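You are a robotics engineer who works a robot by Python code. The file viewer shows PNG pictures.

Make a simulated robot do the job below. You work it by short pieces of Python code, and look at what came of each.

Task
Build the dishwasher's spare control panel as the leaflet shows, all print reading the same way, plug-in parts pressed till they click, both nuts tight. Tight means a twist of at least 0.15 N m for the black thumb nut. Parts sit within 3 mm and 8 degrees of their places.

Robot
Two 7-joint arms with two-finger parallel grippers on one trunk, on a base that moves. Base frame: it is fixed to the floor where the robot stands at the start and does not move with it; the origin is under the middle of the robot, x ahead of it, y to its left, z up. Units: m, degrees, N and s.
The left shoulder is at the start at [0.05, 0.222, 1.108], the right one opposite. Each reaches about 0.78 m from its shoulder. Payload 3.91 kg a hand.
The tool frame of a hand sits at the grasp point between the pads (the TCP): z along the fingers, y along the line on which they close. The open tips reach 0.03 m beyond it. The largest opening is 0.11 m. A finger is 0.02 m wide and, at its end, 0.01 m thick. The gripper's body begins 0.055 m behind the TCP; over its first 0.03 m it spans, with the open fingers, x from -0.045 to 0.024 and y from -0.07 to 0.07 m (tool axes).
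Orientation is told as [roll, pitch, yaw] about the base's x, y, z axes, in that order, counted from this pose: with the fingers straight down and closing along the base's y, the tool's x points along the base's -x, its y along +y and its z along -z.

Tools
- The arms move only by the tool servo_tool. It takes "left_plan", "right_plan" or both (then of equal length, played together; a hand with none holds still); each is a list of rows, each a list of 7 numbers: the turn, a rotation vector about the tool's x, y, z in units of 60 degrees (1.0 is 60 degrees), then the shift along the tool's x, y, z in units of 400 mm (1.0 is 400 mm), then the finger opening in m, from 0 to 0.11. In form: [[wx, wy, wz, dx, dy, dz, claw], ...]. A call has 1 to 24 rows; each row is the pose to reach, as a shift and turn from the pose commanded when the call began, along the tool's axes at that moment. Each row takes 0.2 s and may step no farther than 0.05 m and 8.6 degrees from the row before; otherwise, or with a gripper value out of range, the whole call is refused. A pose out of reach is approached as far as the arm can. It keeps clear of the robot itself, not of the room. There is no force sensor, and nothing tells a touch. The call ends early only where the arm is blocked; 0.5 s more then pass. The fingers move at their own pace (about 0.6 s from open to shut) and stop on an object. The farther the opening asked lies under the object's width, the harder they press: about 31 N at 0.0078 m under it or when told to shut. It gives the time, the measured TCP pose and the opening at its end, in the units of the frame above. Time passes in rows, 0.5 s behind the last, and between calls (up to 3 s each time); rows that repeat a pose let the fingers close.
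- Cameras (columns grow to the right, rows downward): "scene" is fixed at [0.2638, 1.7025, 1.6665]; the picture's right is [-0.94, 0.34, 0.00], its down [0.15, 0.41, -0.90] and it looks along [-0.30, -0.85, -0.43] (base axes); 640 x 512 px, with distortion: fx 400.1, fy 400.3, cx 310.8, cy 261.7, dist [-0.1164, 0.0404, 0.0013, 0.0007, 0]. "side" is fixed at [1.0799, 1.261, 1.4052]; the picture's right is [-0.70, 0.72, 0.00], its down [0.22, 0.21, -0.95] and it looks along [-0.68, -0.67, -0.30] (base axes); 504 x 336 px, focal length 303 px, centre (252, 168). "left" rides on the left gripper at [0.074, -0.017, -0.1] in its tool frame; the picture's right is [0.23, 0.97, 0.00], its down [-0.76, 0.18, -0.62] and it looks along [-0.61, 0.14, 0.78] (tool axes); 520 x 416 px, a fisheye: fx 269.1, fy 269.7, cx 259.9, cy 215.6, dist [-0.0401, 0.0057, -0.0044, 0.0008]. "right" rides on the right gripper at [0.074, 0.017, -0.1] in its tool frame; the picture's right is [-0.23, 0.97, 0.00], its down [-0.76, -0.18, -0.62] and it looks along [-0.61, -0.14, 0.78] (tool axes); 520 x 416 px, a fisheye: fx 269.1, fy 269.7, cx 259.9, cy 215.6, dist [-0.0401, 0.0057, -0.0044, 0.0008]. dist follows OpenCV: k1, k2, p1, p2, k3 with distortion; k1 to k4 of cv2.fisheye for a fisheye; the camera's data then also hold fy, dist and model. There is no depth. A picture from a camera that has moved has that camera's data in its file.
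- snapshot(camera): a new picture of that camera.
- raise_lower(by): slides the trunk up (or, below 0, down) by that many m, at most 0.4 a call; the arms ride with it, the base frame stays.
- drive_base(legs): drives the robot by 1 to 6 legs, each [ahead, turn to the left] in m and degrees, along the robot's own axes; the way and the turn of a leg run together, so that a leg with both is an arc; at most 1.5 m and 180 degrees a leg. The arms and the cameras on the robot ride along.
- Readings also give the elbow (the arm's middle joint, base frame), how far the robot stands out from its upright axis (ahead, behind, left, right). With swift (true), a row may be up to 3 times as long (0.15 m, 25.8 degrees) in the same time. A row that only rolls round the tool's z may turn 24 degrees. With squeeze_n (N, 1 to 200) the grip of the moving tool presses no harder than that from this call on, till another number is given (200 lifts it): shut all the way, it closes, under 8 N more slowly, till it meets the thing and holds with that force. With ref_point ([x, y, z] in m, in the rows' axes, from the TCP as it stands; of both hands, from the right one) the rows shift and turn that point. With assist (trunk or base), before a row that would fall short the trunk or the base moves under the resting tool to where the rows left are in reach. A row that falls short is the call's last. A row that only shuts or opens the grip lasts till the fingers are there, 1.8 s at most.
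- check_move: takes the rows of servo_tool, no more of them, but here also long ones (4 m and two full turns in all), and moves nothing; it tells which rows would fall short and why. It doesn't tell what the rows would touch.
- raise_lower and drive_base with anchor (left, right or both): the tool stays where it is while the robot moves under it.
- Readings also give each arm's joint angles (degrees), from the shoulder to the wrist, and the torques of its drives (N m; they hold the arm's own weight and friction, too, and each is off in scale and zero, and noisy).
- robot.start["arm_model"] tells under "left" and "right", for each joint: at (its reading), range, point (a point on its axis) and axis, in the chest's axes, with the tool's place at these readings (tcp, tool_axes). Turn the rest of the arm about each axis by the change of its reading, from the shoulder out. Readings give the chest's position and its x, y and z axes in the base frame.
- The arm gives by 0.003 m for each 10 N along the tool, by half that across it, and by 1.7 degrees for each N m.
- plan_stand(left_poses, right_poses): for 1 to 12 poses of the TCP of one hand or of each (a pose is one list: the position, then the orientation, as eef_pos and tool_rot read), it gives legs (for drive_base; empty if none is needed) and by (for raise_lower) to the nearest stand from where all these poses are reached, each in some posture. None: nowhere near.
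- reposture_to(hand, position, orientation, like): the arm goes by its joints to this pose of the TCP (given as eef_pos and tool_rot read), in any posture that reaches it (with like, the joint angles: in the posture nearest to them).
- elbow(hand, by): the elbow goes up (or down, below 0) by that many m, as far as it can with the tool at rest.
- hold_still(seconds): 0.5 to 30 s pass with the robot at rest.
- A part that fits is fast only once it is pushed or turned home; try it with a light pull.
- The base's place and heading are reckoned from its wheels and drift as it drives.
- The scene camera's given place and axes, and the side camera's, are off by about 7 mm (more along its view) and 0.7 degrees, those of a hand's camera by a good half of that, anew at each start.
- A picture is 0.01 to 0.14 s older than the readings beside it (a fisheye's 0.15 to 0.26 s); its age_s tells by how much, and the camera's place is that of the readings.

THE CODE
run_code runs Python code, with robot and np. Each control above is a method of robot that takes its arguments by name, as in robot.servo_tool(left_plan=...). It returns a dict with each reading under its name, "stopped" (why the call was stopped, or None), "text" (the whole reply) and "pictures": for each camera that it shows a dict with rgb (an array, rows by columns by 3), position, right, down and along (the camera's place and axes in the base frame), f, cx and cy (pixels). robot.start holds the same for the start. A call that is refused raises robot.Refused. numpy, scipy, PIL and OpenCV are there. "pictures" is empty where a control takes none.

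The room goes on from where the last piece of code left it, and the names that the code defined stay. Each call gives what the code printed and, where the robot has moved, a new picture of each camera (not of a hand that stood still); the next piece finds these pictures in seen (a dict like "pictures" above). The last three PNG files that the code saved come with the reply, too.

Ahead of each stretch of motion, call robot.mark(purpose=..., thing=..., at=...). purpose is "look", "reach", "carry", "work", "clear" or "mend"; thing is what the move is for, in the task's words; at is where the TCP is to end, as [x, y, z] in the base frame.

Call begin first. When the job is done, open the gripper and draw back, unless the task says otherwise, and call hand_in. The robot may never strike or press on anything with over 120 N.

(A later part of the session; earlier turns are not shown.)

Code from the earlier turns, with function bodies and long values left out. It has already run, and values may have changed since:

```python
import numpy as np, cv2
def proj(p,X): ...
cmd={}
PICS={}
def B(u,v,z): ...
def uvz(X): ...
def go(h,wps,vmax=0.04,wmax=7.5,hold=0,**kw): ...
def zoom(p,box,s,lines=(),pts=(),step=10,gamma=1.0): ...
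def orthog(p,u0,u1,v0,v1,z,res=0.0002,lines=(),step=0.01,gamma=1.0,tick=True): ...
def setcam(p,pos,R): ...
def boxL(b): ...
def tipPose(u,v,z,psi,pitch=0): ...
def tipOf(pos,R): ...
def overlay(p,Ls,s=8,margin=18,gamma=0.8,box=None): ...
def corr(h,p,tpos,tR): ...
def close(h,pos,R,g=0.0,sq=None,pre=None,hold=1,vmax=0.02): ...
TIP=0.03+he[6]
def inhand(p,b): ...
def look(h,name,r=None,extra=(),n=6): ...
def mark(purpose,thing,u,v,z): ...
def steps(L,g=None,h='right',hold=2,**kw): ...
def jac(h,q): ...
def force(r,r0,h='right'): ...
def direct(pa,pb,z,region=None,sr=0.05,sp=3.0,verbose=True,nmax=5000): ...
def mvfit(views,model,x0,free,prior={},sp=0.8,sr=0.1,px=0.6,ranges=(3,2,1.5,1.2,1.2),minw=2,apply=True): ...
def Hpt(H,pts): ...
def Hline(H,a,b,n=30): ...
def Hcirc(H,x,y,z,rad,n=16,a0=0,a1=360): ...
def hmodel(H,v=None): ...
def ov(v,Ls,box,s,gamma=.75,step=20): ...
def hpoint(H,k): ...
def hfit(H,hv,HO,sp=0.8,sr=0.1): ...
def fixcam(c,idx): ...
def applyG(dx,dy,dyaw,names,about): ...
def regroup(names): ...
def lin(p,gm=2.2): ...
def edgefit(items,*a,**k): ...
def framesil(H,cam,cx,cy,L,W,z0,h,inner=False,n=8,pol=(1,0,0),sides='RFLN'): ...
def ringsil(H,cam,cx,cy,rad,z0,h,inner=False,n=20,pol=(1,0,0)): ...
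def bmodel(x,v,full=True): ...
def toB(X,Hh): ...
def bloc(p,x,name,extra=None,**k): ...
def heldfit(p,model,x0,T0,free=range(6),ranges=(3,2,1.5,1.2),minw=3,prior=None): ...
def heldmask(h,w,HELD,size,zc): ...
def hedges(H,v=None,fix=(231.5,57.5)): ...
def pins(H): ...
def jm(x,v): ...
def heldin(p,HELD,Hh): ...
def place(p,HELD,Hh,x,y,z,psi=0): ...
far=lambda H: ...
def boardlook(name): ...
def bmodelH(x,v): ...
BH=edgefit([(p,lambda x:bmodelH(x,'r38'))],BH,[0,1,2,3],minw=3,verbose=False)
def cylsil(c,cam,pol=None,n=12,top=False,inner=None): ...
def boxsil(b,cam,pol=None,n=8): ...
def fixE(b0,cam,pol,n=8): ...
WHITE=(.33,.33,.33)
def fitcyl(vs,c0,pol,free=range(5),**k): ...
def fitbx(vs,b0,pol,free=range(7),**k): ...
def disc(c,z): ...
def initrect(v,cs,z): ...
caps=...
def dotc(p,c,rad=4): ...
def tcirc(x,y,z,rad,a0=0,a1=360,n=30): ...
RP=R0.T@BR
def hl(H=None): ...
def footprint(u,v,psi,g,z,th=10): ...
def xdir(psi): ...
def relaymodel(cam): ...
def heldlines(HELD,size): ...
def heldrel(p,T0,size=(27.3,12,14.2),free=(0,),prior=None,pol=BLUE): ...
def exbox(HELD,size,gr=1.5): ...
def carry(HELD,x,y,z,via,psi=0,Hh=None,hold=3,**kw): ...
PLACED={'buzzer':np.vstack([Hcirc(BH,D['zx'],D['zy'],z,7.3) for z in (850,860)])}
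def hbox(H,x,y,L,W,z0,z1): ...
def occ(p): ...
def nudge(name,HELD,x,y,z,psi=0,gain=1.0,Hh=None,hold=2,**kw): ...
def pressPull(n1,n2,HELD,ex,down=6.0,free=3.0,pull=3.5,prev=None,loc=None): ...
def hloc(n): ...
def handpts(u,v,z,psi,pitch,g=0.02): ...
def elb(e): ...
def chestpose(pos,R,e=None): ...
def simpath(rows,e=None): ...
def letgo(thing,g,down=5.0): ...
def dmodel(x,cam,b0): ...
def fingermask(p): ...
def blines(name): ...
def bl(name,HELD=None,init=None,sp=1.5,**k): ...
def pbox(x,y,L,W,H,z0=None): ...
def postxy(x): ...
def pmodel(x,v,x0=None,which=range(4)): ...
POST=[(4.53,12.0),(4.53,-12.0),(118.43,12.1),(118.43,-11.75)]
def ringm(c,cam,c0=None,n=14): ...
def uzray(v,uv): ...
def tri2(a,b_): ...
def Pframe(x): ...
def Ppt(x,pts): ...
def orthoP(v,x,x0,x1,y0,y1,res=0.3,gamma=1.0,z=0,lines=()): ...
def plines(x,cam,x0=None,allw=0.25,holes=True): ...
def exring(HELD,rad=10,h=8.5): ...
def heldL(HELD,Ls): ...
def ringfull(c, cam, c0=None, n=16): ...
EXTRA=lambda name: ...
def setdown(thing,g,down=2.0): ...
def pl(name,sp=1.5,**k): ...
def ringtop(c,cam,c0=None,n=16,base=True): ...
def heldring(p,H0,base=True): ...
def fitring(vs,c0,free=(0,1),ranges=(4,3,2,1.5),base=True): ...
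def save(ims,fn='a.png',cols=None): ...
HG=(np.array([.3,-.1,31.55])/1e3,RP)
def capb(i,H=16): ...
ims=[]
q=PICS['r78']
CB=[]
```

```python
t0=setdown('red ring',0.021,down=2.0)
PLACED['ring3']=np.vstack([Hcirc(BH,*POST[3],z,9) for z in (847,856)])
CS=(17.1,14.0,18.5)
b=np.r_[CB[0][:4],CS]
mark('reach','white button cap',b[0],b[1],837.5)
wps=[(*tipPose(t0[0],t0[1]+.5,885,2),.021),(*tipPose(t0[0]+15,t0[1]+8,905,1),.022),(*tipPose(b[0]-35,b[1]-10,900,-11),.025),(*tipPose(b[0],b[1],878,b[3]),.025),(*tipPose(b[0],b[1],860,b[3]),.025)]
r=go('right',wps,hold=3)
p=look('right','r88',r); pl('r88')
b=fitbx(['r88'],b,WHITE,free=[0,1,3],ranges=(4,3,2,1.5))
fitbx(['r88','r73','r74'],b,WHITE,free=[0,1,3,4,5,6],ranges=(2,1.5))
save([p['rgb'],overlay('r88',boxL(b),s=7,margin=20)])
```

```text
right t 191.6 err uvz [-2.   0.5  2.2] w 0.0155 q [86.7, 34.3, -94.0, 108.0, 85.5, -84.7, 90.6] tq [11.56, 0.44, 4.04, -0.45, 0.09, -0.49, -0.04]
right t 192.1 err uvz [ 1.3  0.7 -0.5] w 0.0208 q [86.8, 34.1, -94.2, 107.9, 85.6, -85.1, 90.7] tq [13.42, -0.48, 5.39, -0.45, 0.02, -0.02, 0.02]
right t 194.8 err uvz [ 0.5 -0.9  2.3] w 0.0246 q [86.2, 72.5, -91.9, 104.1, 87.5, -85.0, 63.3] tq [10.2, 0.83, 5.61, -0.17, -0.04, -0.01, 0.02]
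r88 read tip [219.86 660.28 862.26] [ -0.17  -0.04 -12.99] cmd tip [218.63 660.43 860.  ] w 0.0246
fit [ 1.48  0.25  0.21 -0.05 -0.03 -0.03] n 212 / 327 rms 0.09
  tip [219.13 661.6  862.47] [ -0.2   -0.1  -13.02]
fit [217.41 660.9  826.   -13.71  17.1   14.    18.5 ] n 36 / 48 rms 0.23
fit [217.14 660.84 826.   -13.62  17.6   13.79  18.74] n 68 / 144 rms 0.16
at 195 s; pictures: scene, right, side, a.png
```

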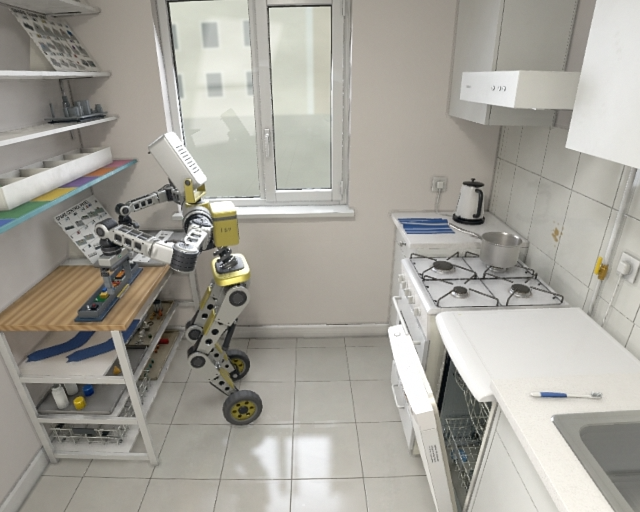

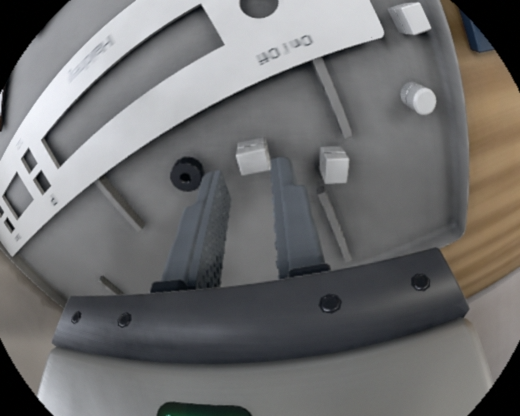

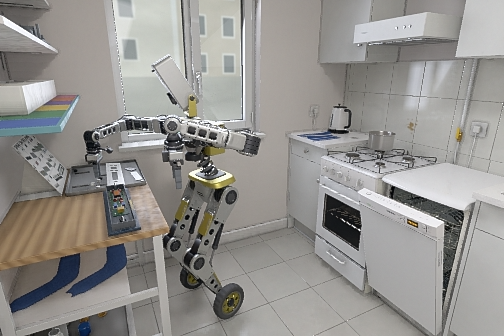

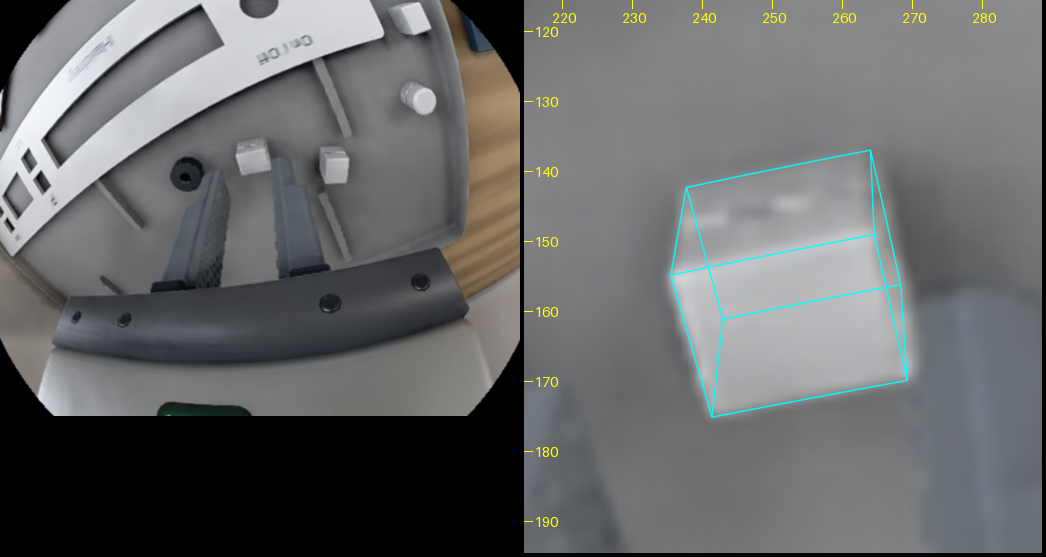

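```python
pos,R=corr('right',p,*tipPose(b[0],b[1],836.3,b[3]))
r=close('right',pos,R,g=0.0,pre=0.024,hold=2,vmax=0.012)
p=look('right','r89',r); pl('r89')
zt=tipOf(*p['pose'])[2]
def heldcap(p,H0,free=(0,1)):
    H_,Ls=heldrel(p,H0,size=CS,free=free,pol=WHITE); print('in hand',(H_[0]*1e3).round(2)); return H_,Ls
HC0=(np.array([0,0,TIP+(zt-826)/1e3]),RP)
print('by tray',(inhand(p,b)[0]*1e3).round(2))
HC,Ls=heldcap(p,HC0)
save([p['rgb'],zoom(p,(215,140,285,215),8,heldlines(HC,CS))])
```

```text
right t 196.8 err uvz [ 2.2  2.2 -0.2] w 0.017 q [82.9, 71.7, -93.0, 102.9, 85.5, -81.0, 64.3] tq [10.12, 1.21, 5.46, -0.27, -0.04, 0.05, 0.01]
r89 read tip [219.06 662.49 834.27] [ -0.13  -0.03 -13.96] cmd tip [216.9  659.74 833.84] w 0.017
fit [ 0.32  0.54  0.74 -0.05 -0.02 -0.07] n 180 / 319 rms 0.1
  tip [218.46 662.63 835.01] [ -0.16  -0.07 -14.04]
by tray [ 1.94  0.63 37.03]
fit [ 0.2  -1.19  0.    0.    0.    0.  ] n 31 / 60 rms 0.18
in hand [ 1.19 -0.2  37.04]
at 197 s; pictures: scene, right, side, a.png
```

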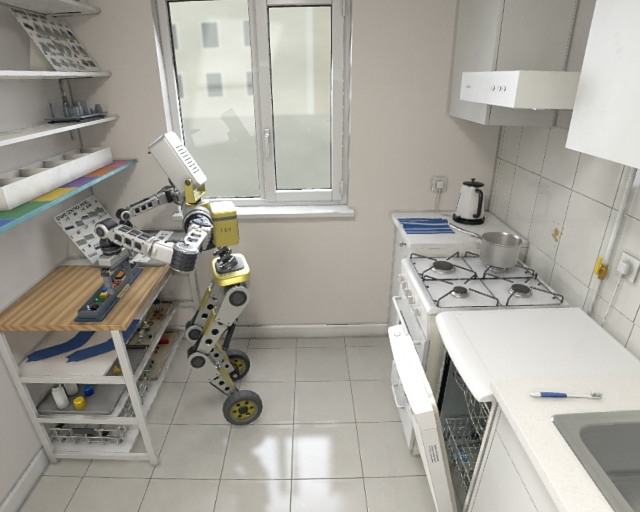

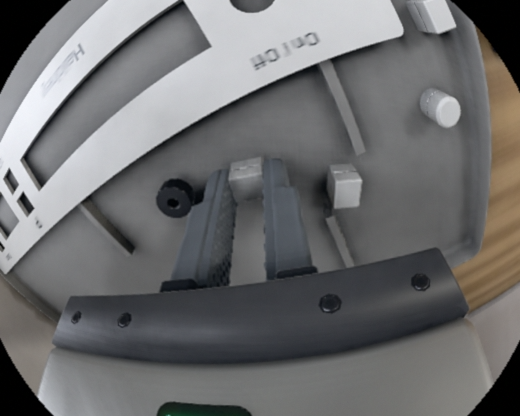

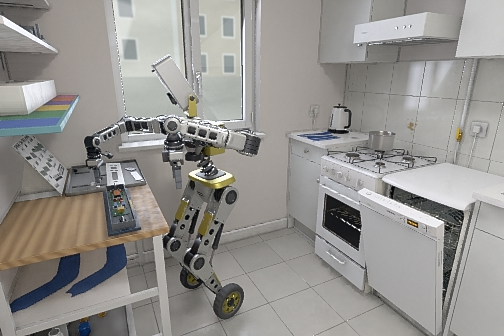

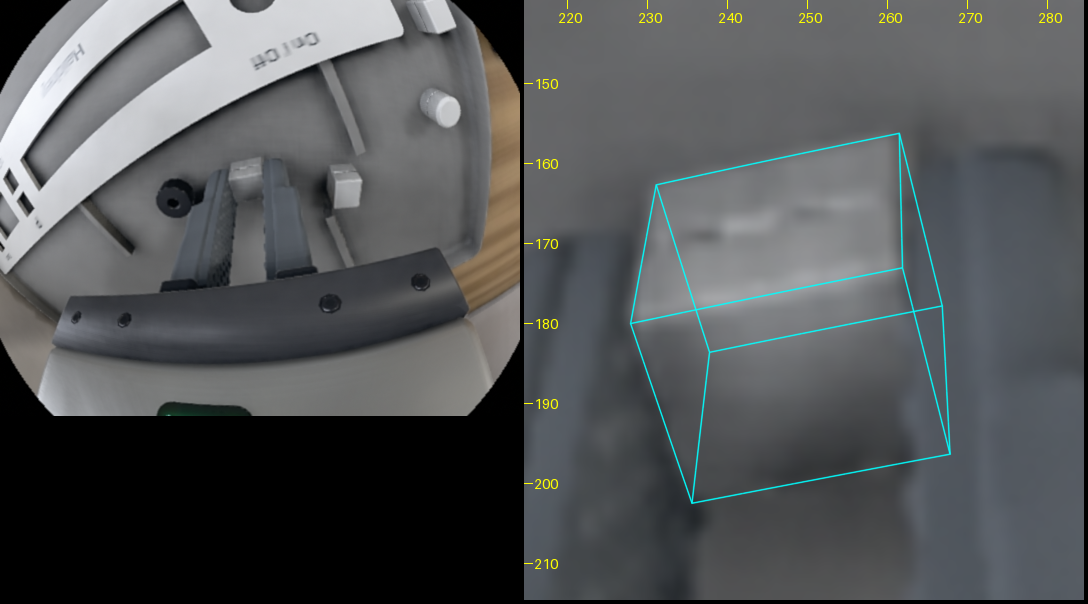

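```python
CS=(17.6,14.0,18.5)
HC=(np.array([1.4,-0.1,37.0])/1e3,RP)
c=uvz(Hpt(BH,(*POST[0],0))[0])*1e3
mark('carry','white button cap',c[0],c[1],865)
r=carry(HC,*POST[0],867,[(b[0]-1,b[1],872,b[3]),(180,652,908,-11),(-110,598,908,1)])
ex=exbox(HC,CS); FREEP=[]
p=look('right','r90',r,extra=ex); rfree=r; bl('r90',HC,ranges=(5,4,3,2,1.5,1.2))
H_,Ls=heldcap(p,HC)
save([zoom(p,(215,125,285,215),8,heldlines(H_,CS)+[proj(p,L) for L in boxL(pbox(*POST[0],8,3,15))],gamma=.7),ov('r90',blines('r90'),(60,70,460,270),2.8)])
```

```text
right t 200.1 err uvz [-0.2  0.3  0.5] w 0.017 q [89.0, 11.3, -92.1, 80.7, 89.6, -87.8, 86.1] tq [14.83, 0.23, 5.37, -0.36, 0.01, 0.0, -0.01]
r90 read tip [-146.88  593.35  876.2 ] [-0.21  0.18  1.98] cmd tip [-147.15  592.77  875.98] w 0.017
fit [ 0.43  0.45  0.39 -0.06  0.02  0.03] n 203 / 392 rms 0.27
  tip [-147.42  593.6   876.58] [-0.27  0.17  2.01]
  held [  4.33  12.82 867.61] [-0.17 -0.27  0.03]
fit [-0.18  0.01  0.    0.    0.    0.  ] n 36 / 60 rms 0.21
in hand [ 1.39  0.08 37.  ]
at 200 s; pictures: scene, right, side, a.png
```

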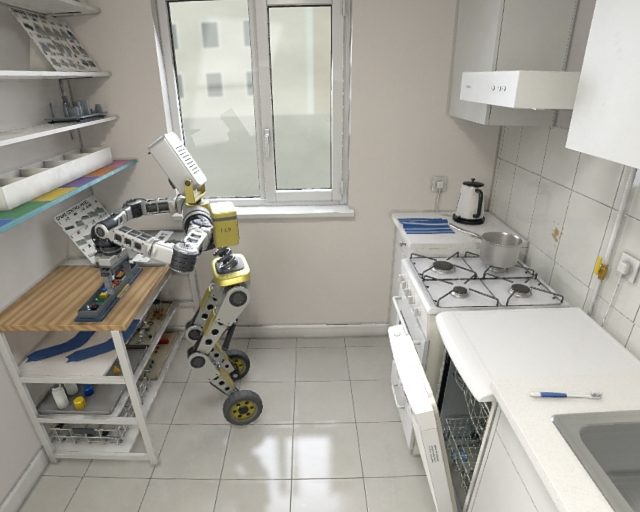

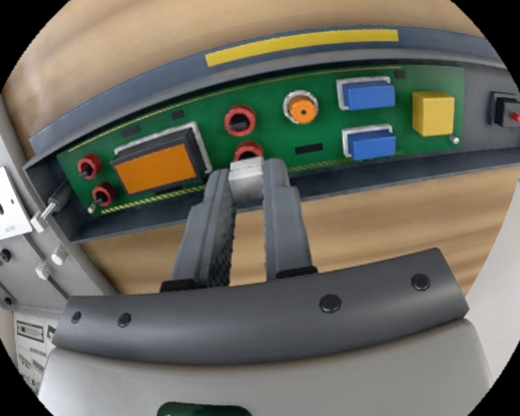

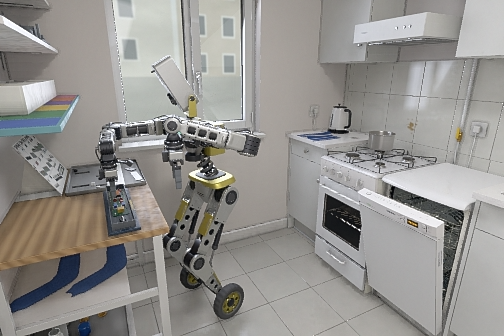

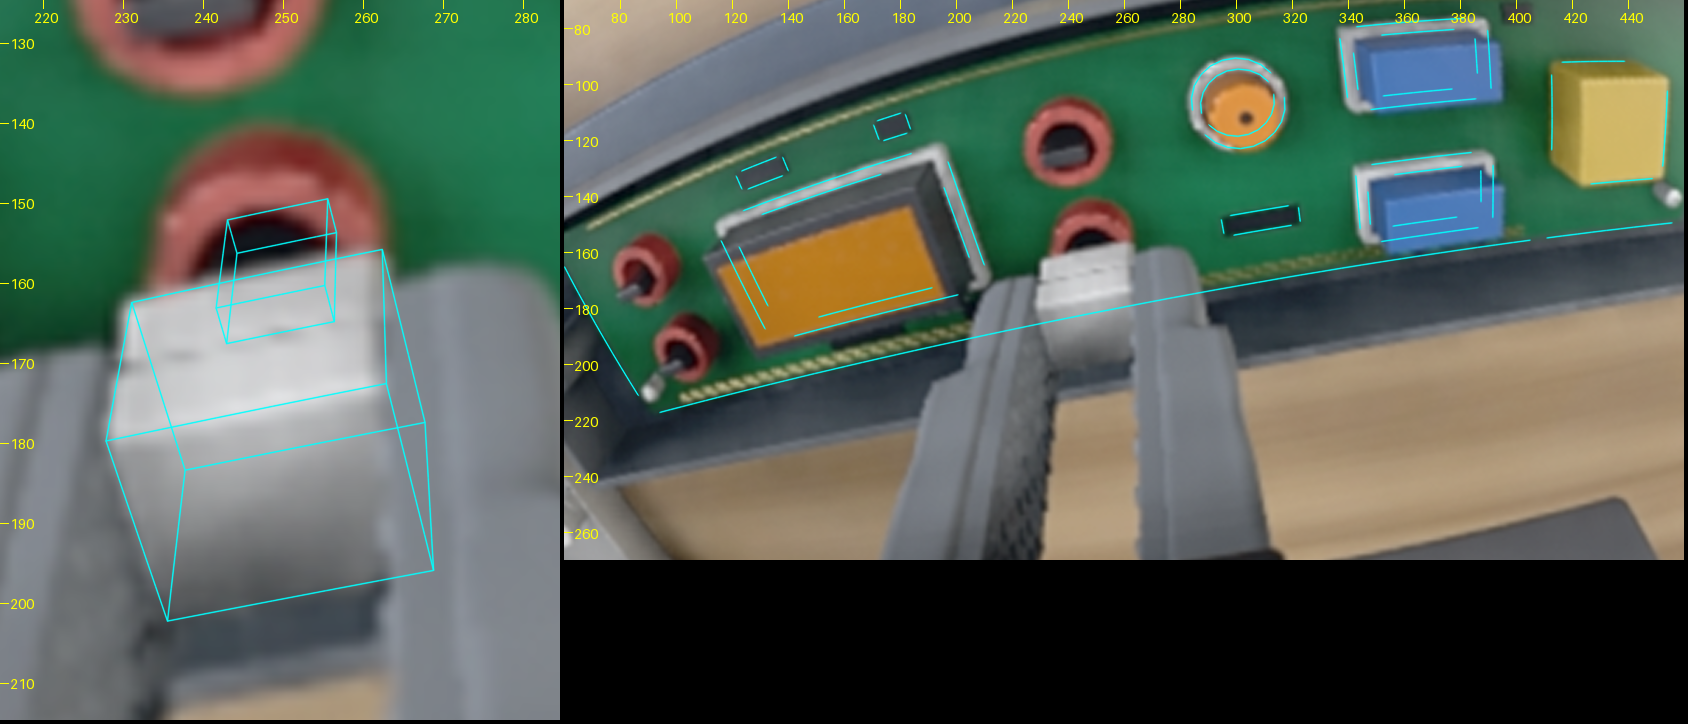

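```python
HC=(np.array([1.39,0,37.0])/1e3,RP)
r=nudge('r90',HC,*POST[0],863.0,gain=0.7); rfree=r
p=look('right','r91',r,extra=ex); bl('r91',HC,ranges=(4,3,2,1.5,1.2))
o,_=heldin(p,HC,BH); e=np.array(POST[0])-o[:2]; print(e)
if abs(e[0])<0.8 and abs(e[1])<0.8:
    a=tuple(e*0.8); dz=853.5-o[2]
    r=steps([(*a,-0.4),(*a,-2),(*a,-4),(*a,-6.5),(*a,dz)],hold=2)
    p=look('right','r92',r,extra=ex); bl('r92',HC,ranges=(5,4,3,2,1.5,1.2)); print(force(r,rfree))
    save([zoom('r91',(215,135,285,215),8,gamma=.7),zoom('r92',(215,135,285,215),8,gamma=.7)])
```

```text
right t 200.8 err uvz [-0.7  1.3  0.8] w 0.017 q [88.6, 11.4, -92.3, 81.0, 88.9, -87.1, 86.4] tq [14.65, -0.65, 5.31, -0.83, 0.02, -0.03, -0.02]
r91 read tip [-147.53  593.46  872.17] [ 0.04 -0.13  1.86] cmd tip [-146.88  592.17  871.37] w 0.017
fit [ 0.39  0.43  0.54 -0.05  0.    0.05] n 205 / 392 rms 0.28
  tip [-148.05  593.69  872.71] [ 0.   -0.14  1.91]
  held [  3.57  12.98 863.73] [ 0.14  0.   -0.07]
[ 0.9644 -0.9833]
at 201 s; pictures: scene, right, side
```

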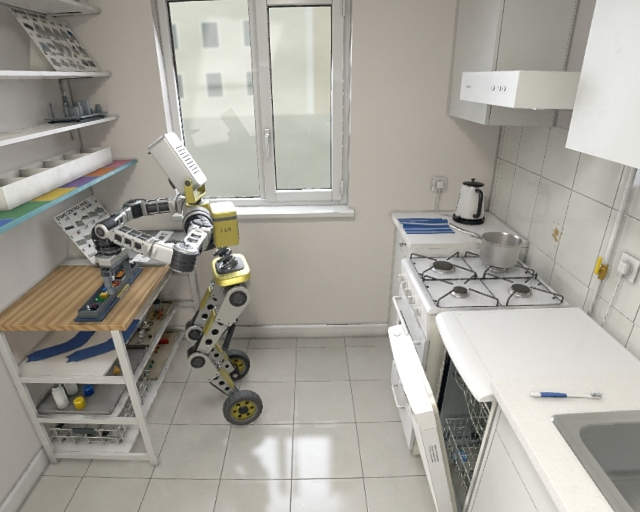

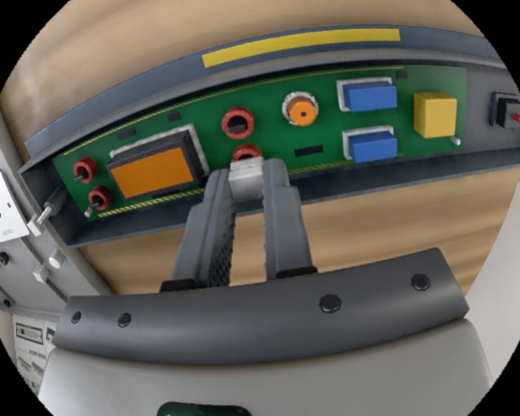

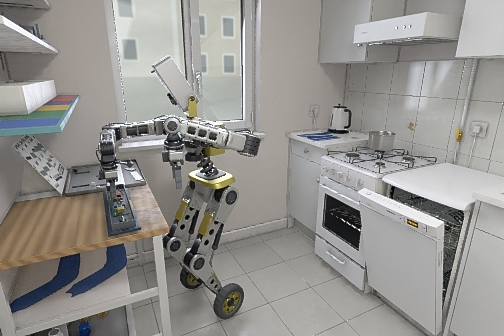

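```python
def fine(name,HELD,xy,z,names,zend,tol=0.55,gain=0.85,psi=0,Hh=None,loc=None):
    global r,p,rfree
    loc=loc or (lambda n,H:bl(n,H,ranges=(5,4,3,2,1.5,1.2))); Hh=BH if Hh is None else Hh
    r=nudge(name,HELD,*xy,z,gain=gain,psi=psi,Hh=Hh); rfree=r
    p=look('right',names[0],r,extra=ex); loc(names[0],HELD)
    o,_=heldin(p,HELD,Hh); e=np.array(xy)-o[:2]; print('left to go',e)
    if abs(e).max()<tol:
        a=tuple(e*0.6); dz=zend-o[2]
        r=steps([(*a,-0.4)]+[(*a,d_) for d_ in np.arange(-2,dz+1,-2.2)]+[(*a,dz)],hold=2)
        p=look('right',names[1],r,extra=ex); loc(names[1],HELD); print('force',force(r,rfree))
        save([zoom(n,(205,125,295,215),8,gamma=.7) for n in names]); return True
    return False
fine('r91',HC,POST[0],862.8,('r92','r93'),853.5)
```

```text
right t 201.5 err uvz [ 0.3  0.9 -0.4] w 0.017 q [88.5, 11.6, -92.3, 81.5, 88.8, -87.0, 86.7] tq [14.69, 0.23, 5.25, -0.42, -0.09, 0.01, 0.05]
r92 read tip [-146.2   592.84  870.58] [ 0.04 -0.14  1.87] cmd tip [-146.03  591.38  870.44] w 0.017
fit [ 1.01  0.18  0.68 -0.04  0.03  0.08] n 209 / 392 rms 0.27
  tip [-146.69  593.73  871.26] [-0.01 -0.12  1.94]
  held [  4.93  12.97 862.28] [ 0.12 -0.01 -0.04]
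left to go [-0.3973 -0.9731]
at 202 s; pictures: scene, side
```

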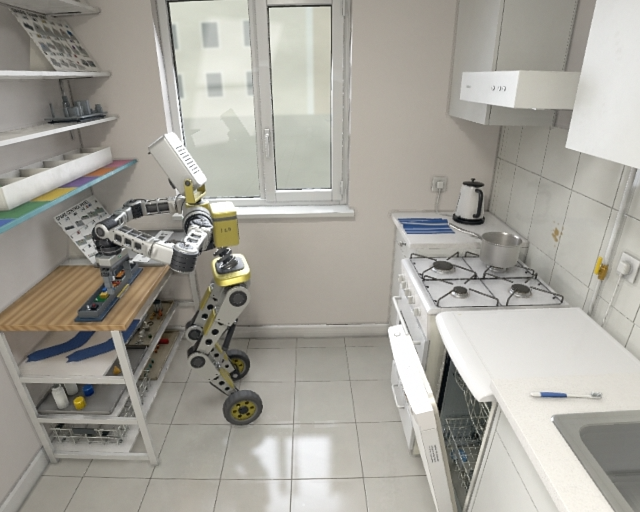

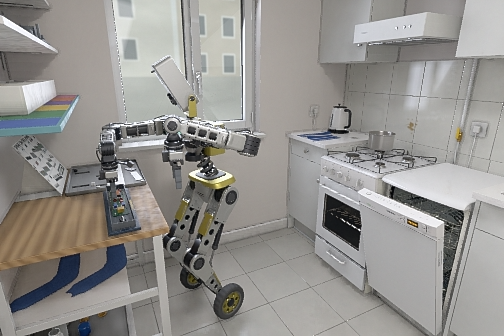

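```python
a=(-0.25,-1.05)
r=steps([(*a,0),(*a,-0.8),(*a,-2.2),(*a,-4),(*a,-6)],hold=2)
p=look('right','r93',r,extra=ex); bl('r93',HC,ranges=(5,4,3,2,1.5,1.2)); print(force(r,rfree))
save([zoom(n,(205,125,295,215),8,gamma=.7) for n in ('r92','r93')])
```

```text
right t 203.0 err uvz [-0.4  0.7  0.2] w 0.017 q [87.8, 11.7, -92.6, 81.6, 88.2, -86.5, 86.8] tq [15.11, -0.51, 5.08, -0.51, -0.03, -0.09, -0.02]
r93 read tip [-146.17  591.29  864.66] [ 0.1  -0.09  1.88] cmd tip [-146.28  590.33  864.44] w 0.017
fit [ 0.91  0.05  0.02 -0.09  0.02  0.08] n 195 / 392 rms 0.28
  tip [-146.48  592.13  864.69] [ 0.01 -0.1   1.96]
  held [  5.07  11.37 855.71] [ 0.1   0.01 -0.02]
[ 0.1 -0.5  0.7]
at 203 s; pictures: scene, right, side, a.png
```

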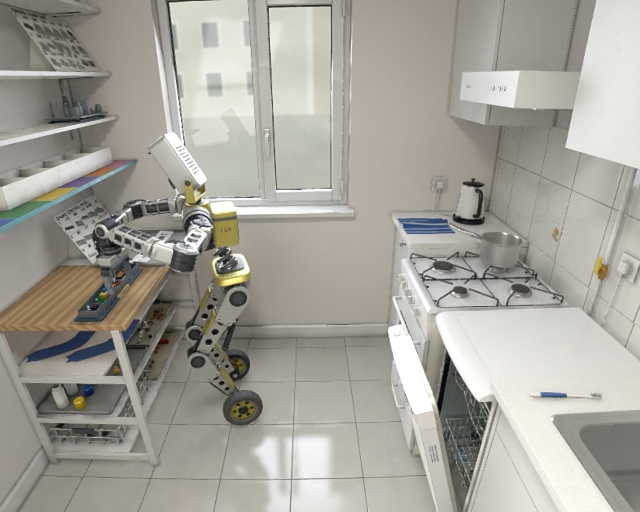

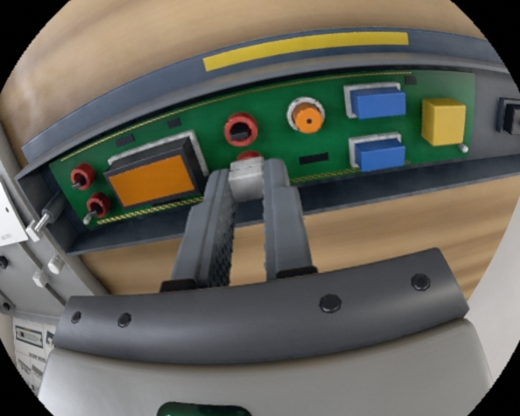

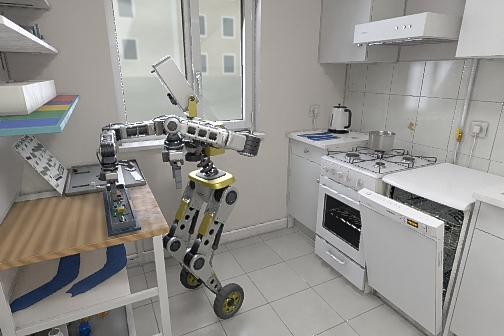

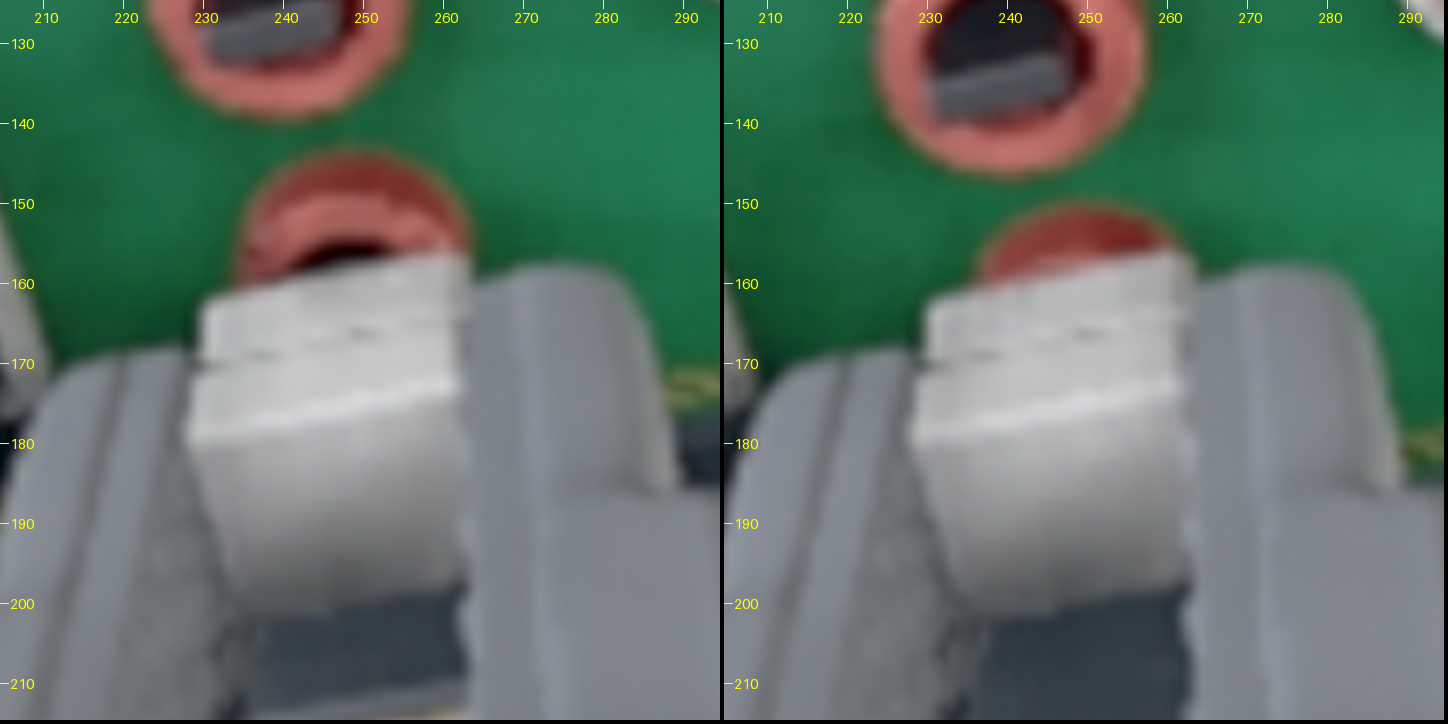

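```python
mark('work','white button cap',c[0],c[1],864)
r=steps([(0,0.2,-3),(0,0.2,-6),(0,0.2,-9.5)],hold=2)
p=look('right','r94',r,extra=ex); bl('r94',HC,init='r93'); print(force(r,rfree)); hloc('r94')
zc=tipOf(*p['pose'])[2]-tipOf(*cmd['right'])[2]; print('compress',zc)
r=steps([(0,0,zc/2),(0,0,zc-0.3)],hold=0)
r=steps([(0,0,0),(0,0,0),(0,0,1.7),(0,0,3.5)],hold=2,squeeze_n=2.5)
p=look('right','r95',r,extra=ex); bl('r95',HC,init='r94',ranges=(5,4,3,2,1.5,1.2)); print(force(r,rfree)); hloc('r95')
save([zoom(n,(195,95,335,215),6,gamma=.7) for n in ('r94','r95')])
```

```text
right t 204.1 err uvz [-0.5  0.6  9.4] w 0.017 q [87.6, 11.5, -92.6, 81.3, 87.9, -86.4, 86.7] tq [9.11, -0.74, 1.13, -0.71, -0.21, 0.59, -0.02]
r94 read tip [-146.38  591.45  864.  ] [ 0.14 -0.2   1.82] cmd tip [-146.28  590.53  854.94] w 0.017
fit [ 0.55 -0.05 -0.03 -0.07  0.    0.08] n 163 / 392 rms 0.27
  tip [-146.49  592.    863.97] [ 0.07 -0.23  1.9 ]
  held [  5.05  11.26 854.99] [ 0.23  0.07 -0.08]
[ -3.2   0.7 -14.9]
fit [-0.13 -0.49 -0.06 -0.09  0.01  0.07] n 113 / 136 rms 0.12
  tip [-145.83  591.51  863.94] [ 0.05 -0.23  1.89]
compress 9.028166250687036
right t 204.9 err uvz [ 1.6  2.4 -0.1] w 0.017 q [87.7, 11.6, -92.4, 81.3, 88.1, -86.7, 86.5] tq [15.29, 0.27, 5.28, -0.32, -0.06, 0.08, 0.01]
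right t 206.2 err uvz [-0.1  1.4  1.1] w 0.0179 q [88.0, 11.6, -92.1, 81.6, 88.3, -87.1, 86.8] tq [14.9, -0.53, 5.14, -0.59, -0.03, 0.05, 0.0]
r95 read tip [-145.34  591.63  868.91] [ 0.03 -0.08  1.86] cmd tip [-146.28  590.53  867.17] w 0.0179
fit [ 1.05  0.97  0.16 -0.04 -0.    0.1 ] n 208 / 392 rms 0.26
  tip [-146.59  592.29  869.07] [-0.01 -0.1   1.96]
  held [  4.97  11.53 860.09] [ 0.1  -0.01 -0.02]
[-0.5 -0.4  0.1]
fit [ 0.37  0.52  0.15 -0.04 -0.01  0.05] n 113 / 136 rms 0.11
  tip [-145.94  591.81  869.06] [-0.01 -0.11  1.91]
at 206 s; pictures: scene, right, side, a.png
```

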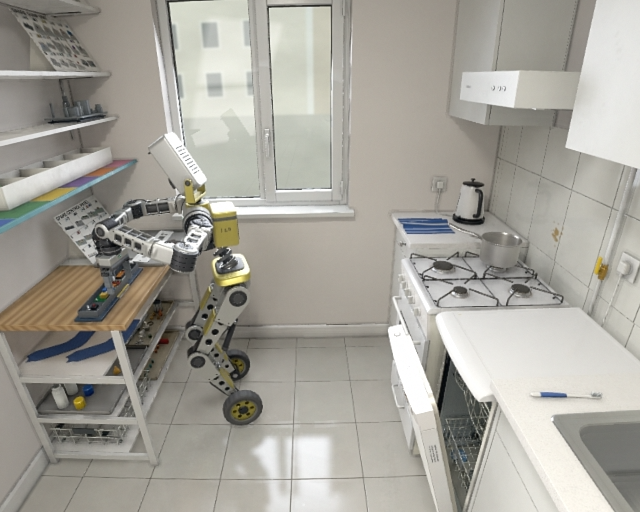

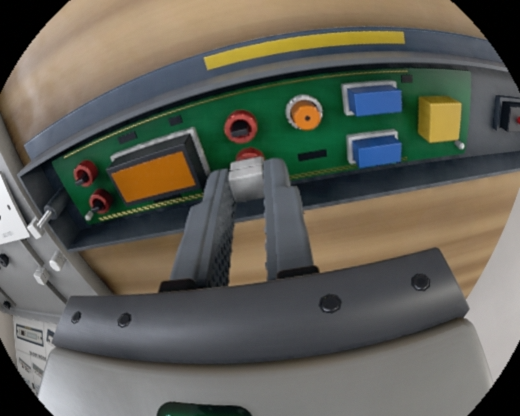

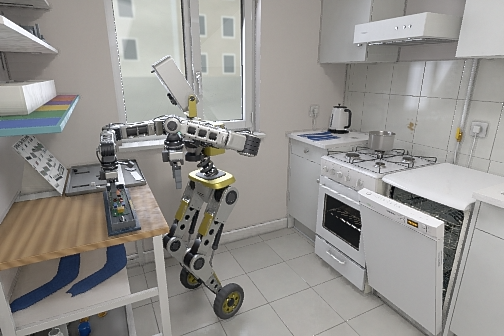

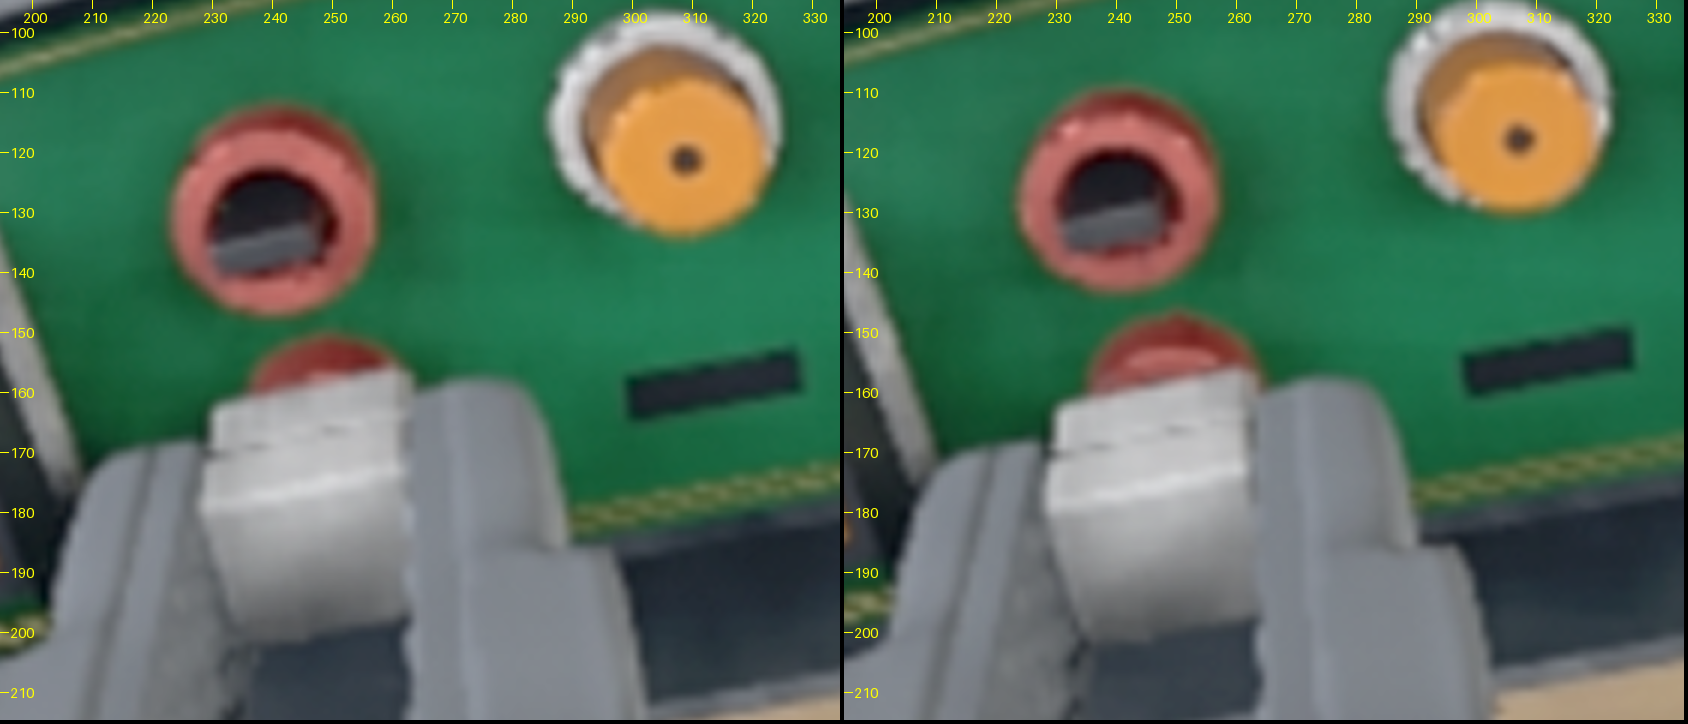

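```python
a=(-0.3,0.45)
r=steps([(0,0,1.5),(*a,3),(*a,3)],hold=0,squeeze_n=200)
r=steps([(0,0,-1.5),(0,0,-3),(0,0,-5),(0,0,-7.5)],hold=2)
p=look('right','r96',r,extra=ex); bl('r96',HC,ranges=(5,4,3,2,1.5,1.2)); print(force(r,rfree))
o,_=heldin(p,HC,BH)
if o[2]<858:
    r=steps([(0,0,-4),(0,0,-8),(0,0,-12),(0,0,-16)],hold=3)
    p=look('right','r97',r,extra=ex); bl('r97',HC,init='r96'); print(force(r,rfree))
    zc=tipOf(*p['pose'])[2]-tipOf(*cmd['right'])[2]; print('compress',zc)
    r=steps([(0,0,zc/2),(0,0,zc-2)],hold=0)
    r=steps([(0,0,0),(0,0,0),(0,0,2),(0,0,4)],hold=2,squeeze_n=2.5)
    p=look('right','r98',r,extra=ex); bl('r98',HC,init='r97',ranges=(5,4,3,2,1.5,1.2)); print(force(r,rfree)); hloc('r98')
    save([zoom(n,(195,95,335,215),6,gamma=.7) for n in ('r97','r98')])
```

```text
right t 207.0 err uvz [-0.7  1.2  1.3] w 0.0169 q [88.3, 11.4, -91.9, 81.3, 88.5, -87.4, 86.7] tq [15.34, -0.56, 5.6, -0.81, 0.05, -0.04, -0.03]
right t 208.2 err uvz [0.4 0.9 2.2] w 0.0169 q [87.5, 11.5, -92.3, 81.4, 87.9, -86.8, 86.7] tq [15.04, 0.23, 5.41, -0.4, -0.01, 0.03, -0.01]
r96 read tip [-146.38  591.96  864.41] [ 0.08 -0.04  1.91] cmd tip [-146.58  590.98  862.67] w 0.0169
fit [ 0.29  0.32  0.24 -0.07  0.01  0.04] n 191 / 392 rms 0.28
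  tip [-146.75  592.13  864.65] [ 0.01 -0.05  1.95]
  held [  4.8   11.37 855.67] [ 0.05  0.01 -0.03]
[ 0.  -0.2  0.8]
right t 209.7 err uvz [-1.   2.2 17.5] w 0.0169 q [87.1, 11.3, -92.1, 81.0, 87.3, -86.7, 86.6] tq [2.92, -0.85, -2.44, -0.78, -0.26, 1.24, 0.03]
r97 read tip [-147.3   592.53  863.89] [ 0.24 -0.43  1.83] cmd tip [-146.58  590.98  846.67] w 0.0169
fit [-0.53 -0.02  0.08 -0.09  0.01  0.05] n 172 / 392 rms 0.3
  tip [-147.05  592.05  863.97] [ 0.15 -0.44  1.88]
  held [  4.48  11.36 854.98] [ 0.44  0.15 -0.1 ]
[ -6.4   1.4 -30. ]
compress 17.297882530745937
right t 210.5 err uvz [-1.1  2.3  2.3] w 0.0169 q [87.2, 11.4, -91.9, 81.2, 87.5, -87.0, 86.7] tq [13.62, -0.25, 4.7, -0.18, -0.11, 0.19, 0.01]
right t 211.8 err uvz [0.7 1.  0.3] w 0.0178 q [87.5, 11.7, -91.7, 81.9, 87.5, -87.3, 87.1] tq [14.73, -0.58, 5.44, 0.64, 0.59, 0.02, 0.02]
r98 read tip [-145.36  592.02  866.77] [ 0.01 -0.34  1.81] cmd tip [-146.58  590.98  865.97] w 0.0178
fit [ 0.43  1.22 -0.59 -0.09  0.03  0.1 ] n 199 / 392 rms 0.27
  tip [-146.61  592.01  866.18] [-0.09 -0.33  1.91]
  held [  4.96  11.29 857.19] [ 0.33 -0.09 -0.07]
[ 0.2 -3.3  1.4]
fit [-0.39  0.76 -0.59 -0.02  0.02  0.06] n 113 / 136 rms 0.12
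  tip [-145.93  591.38  866.18] [-0.01 -0.32  1.87]
at 212 s; pictures: scene, side, a.png
```

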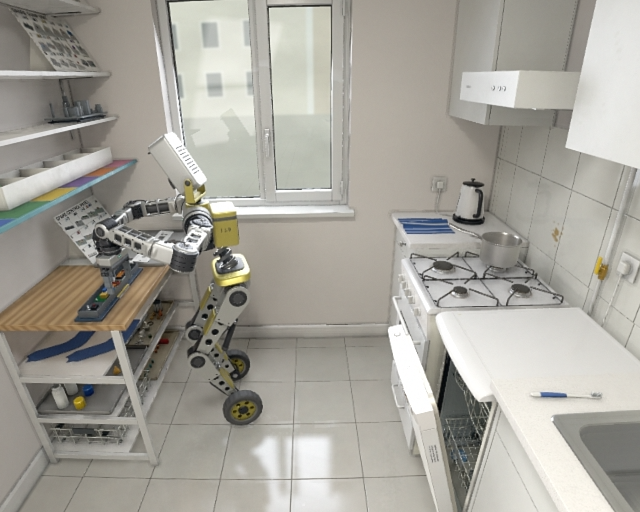

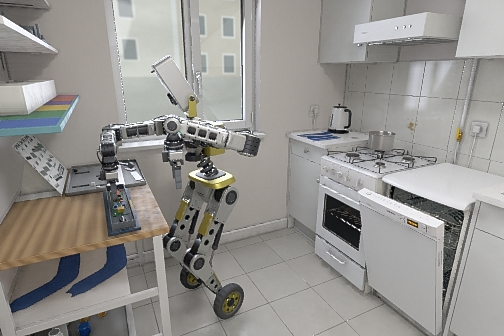

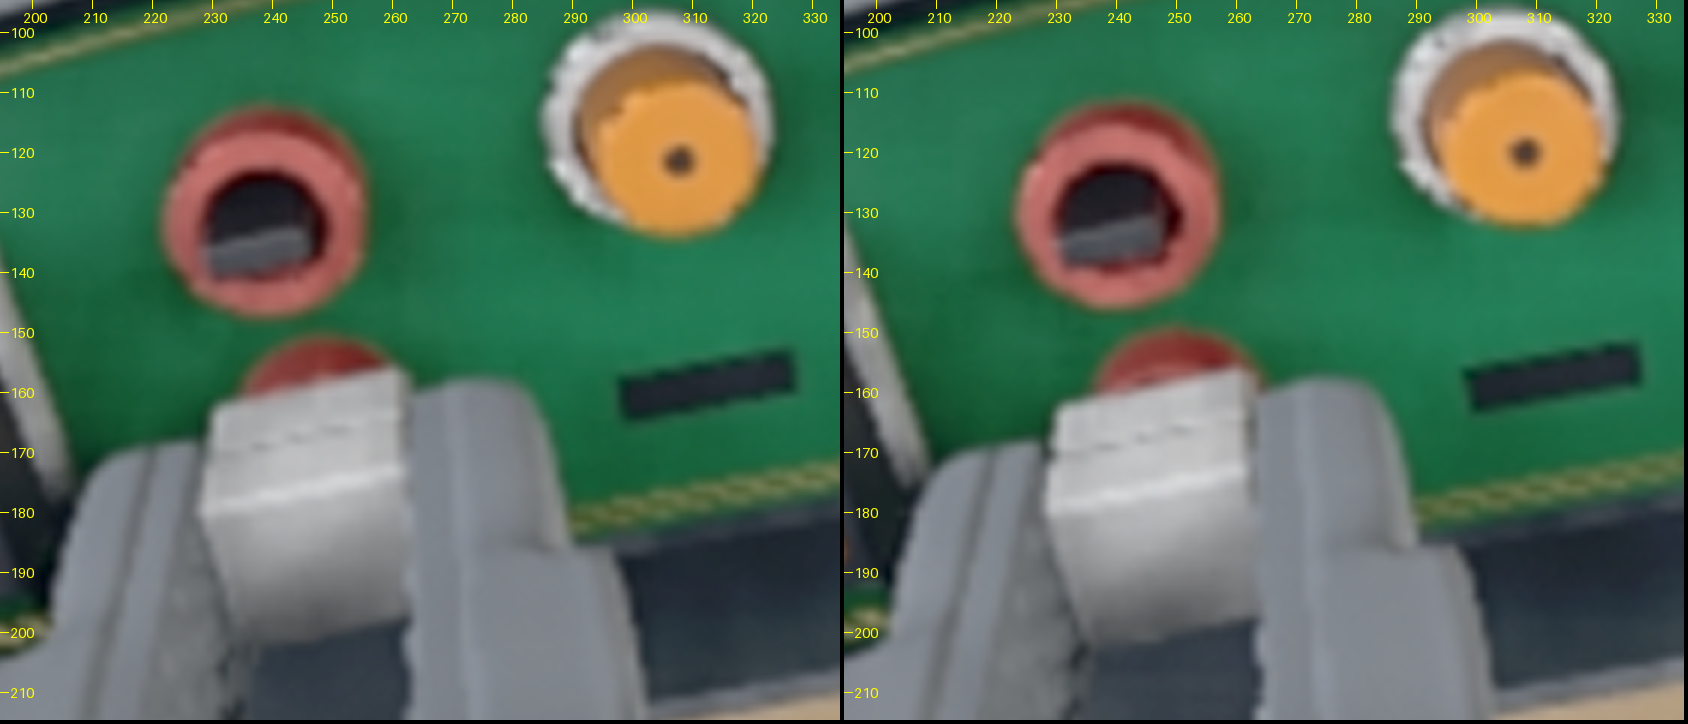

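```python
t0=setdown('white button cap',0.023,down=4.0)
PLACED['cap0']=hbox(BH,*POST[0],19,15.5,854,874.5)
b=np.r_[CB[1][:4],CS]
mark('reach','white button cap',b[0],b[1],838)
wps=[(*tipPose(t0[0],t0[1]+.3,888,2),.023),(*tipPose(t0[0]+25,t0[1]+8,907,8),.023),(*tipPose(b[0]-35,b[1]-10,900,62),.024),(*tipPose(b[0],b[1],878,b[3]),.024),(*tipPose(b[0],b[1],860,b[3]),.024)]
r=go('right',wps,hold=3)
p=look('right','r99',r); pl('r99')
b=fitbx(['r99'],b,WHITE,free=[0,1,3],ranges=(4,3,2,1.5))
save([p['rgb'],overlay('r99',boxL(b),s=7,margin=20)])
```

```text
right t 212.4 err uvz [0.8 0.3 1.5] w 0.0178 q [87.1, 11.6, -91.9, 81.8, 87.2, -87.0, 87.1] tq [13.34, -1.37, 4.86, 0.08, 0.54, 0.02, -0.05]
right t 213.0 err uvz [ 0.5 -0.5 -0.4] w 0.0229 q [87.1, 11.6, -91.6, 81.4, 87.7, -87.2, 86.6] tq [15.09, 0.02, 5.35, -0.54, -0.02, 0.05, -0.01]
right t 216.1 err uvz [-1.   0.4 -0.6] w 0.0229 q [85.5, 62.5, -90.9, 96.3, 87.6, -85.5, -16.3] tq [11.38, 0.01, 5.55, -0.45, -0.06, -0.02, 0.05]
r99 read tip [173.6  687.56 859.13] [ 0.21  0.11 68.85] cmd tip [174.9  687.39 860.  ] w 0.0229
fit [ 0.19 -1.85 -0.96 -0.03  0.01  0.03] n 53 / 231 rms 0.17
  tip [175.29 688.37 858.18] [ 0.2   0.14 68.88]
fit [174.88 686.83 826.    69.79  17.6   14.    18.5 ] n 36 / 48 rms 0.25
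at 216 s; pictures: scene, right, side, a.png
```

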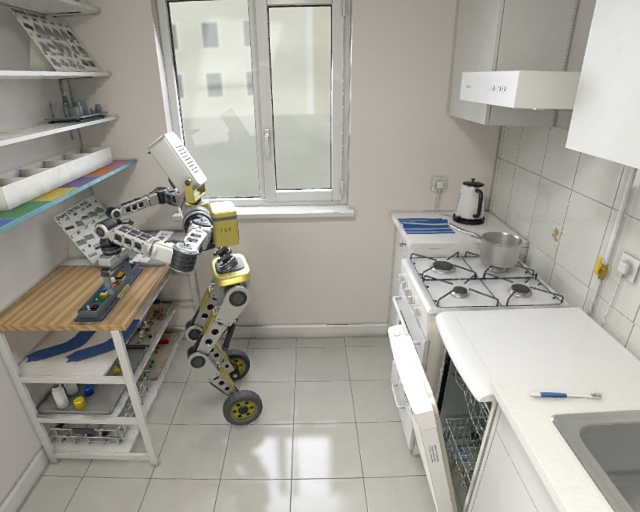

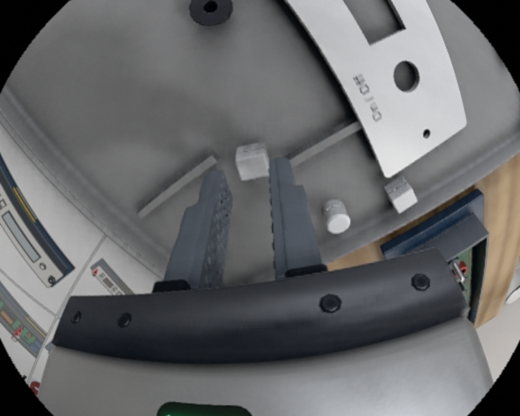

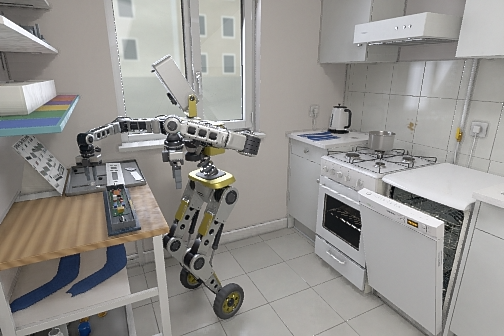

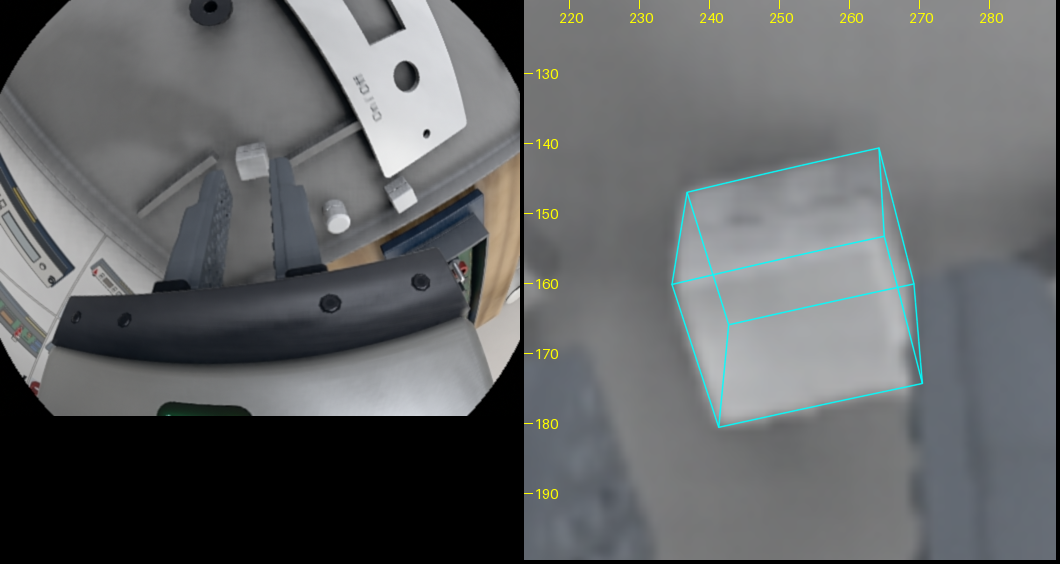

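```python
pos,R=corr('right',p,*tipPose(b[0],b[1],836.6,b[3]))
r=close('right',pos,R,g=0.0,pre=0.0235,hold=2,vmax=0.012)
p=look('right','r100',r); pl('r100')
zt=tipOf(*p['pose'])[2]
assert 0.016<p['w']<0.0185
print('by tray',(inhand(p,b)[0]*1e3).round(2))
HC,Ls=heldcap(p,(np.array([inhand(p,b)[0][0],0,TIP+(zt-826)/1e3]),RP)); im0=zoom(p,(215,140,285,215),7,heldlines(HC,CS))
c=uvz(Hpt(BH,(*POST[1],0))[0])*1e3
mark('carry','white button cap',c[0],c[1],867)
r=carry(HC,*POST[1],867,[(b[0]-1,b[1],872,b[3]),(140,672,910,62),(-110,578,912,6)])
ex=exbox(HC,CS)
p=look('right','r101',r,extra=ex); rfree=r; bl('r101',HC,ranges=(5,4,3,2,1.5,1.2))
H_,Ls=heldcap(p,HC)
save([im0,zoom(p,(215,125,285,215),7,heldlines(H_,CS)+[proj(p,L) for L in boxL(pbox(*POST[1],8,3,15))],gamma=.7),p['rgb']])
```

```text
right t 218.0 err uvz [-0.8  2.9  0.6] w 0.0169 q [83.1, 62.5, -91.6, 96.6, 85.8, -82.6, -17.2] tq [11.46, 1.06, 5.27, -0.33, -0.05, 0.01, -0.02]
r100 read tip [173.53 688.18 838.67] [-0.31 -0.08 70.24] cmd tip [174.48 685.85 838.42] w 0.0169
fit [-1.48 -0.82 -0.34 -0.03  0.02 -0.02] n 48 / 231 rms 0.13
  tip [174.82 687.07 838.33] [-0.31 -0.04 70.22]
by tray [ 0.14  0.27 40.35]
fit [-0.7 -0.   0.   0.   0.   0. ] n 36 / 60 rms 0.19
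in hand [ 0.14  0.7  40.35]
right t 221.3 err uvz [-1.6  1.6  1.5] w 0.0169 q [89.3, 11.5, -91.9, 86.0, 89.3, -88.0, 91.2] tq [15.0, 0.44, 5.44, -0.49, 0.0, -0.04, -0.04]
r101 read tip [-147.09  568.94  880.39] [-0.08 -0.08  1.96] cmd tip [-145.47  567.55  879.33] w 0.0169
fit [ 0.95  0.87 -0.62 -0.09  0.01  0.09] n 174 / 392 rms 0.27
  tip [-148.18  569.55  879.77] [-0.17 -0.09  2.05]
  held [  1.93  -9.89 867.44] [ 0.09 -0.17  0.07]
fit [0.32 0.08 0.   0.   0.   0.  ] n 27 / 60 rms 0.21
in hand [ 0.06  0.38 40.35]
at 221 s; pictures: scene, right, side, a.png
```

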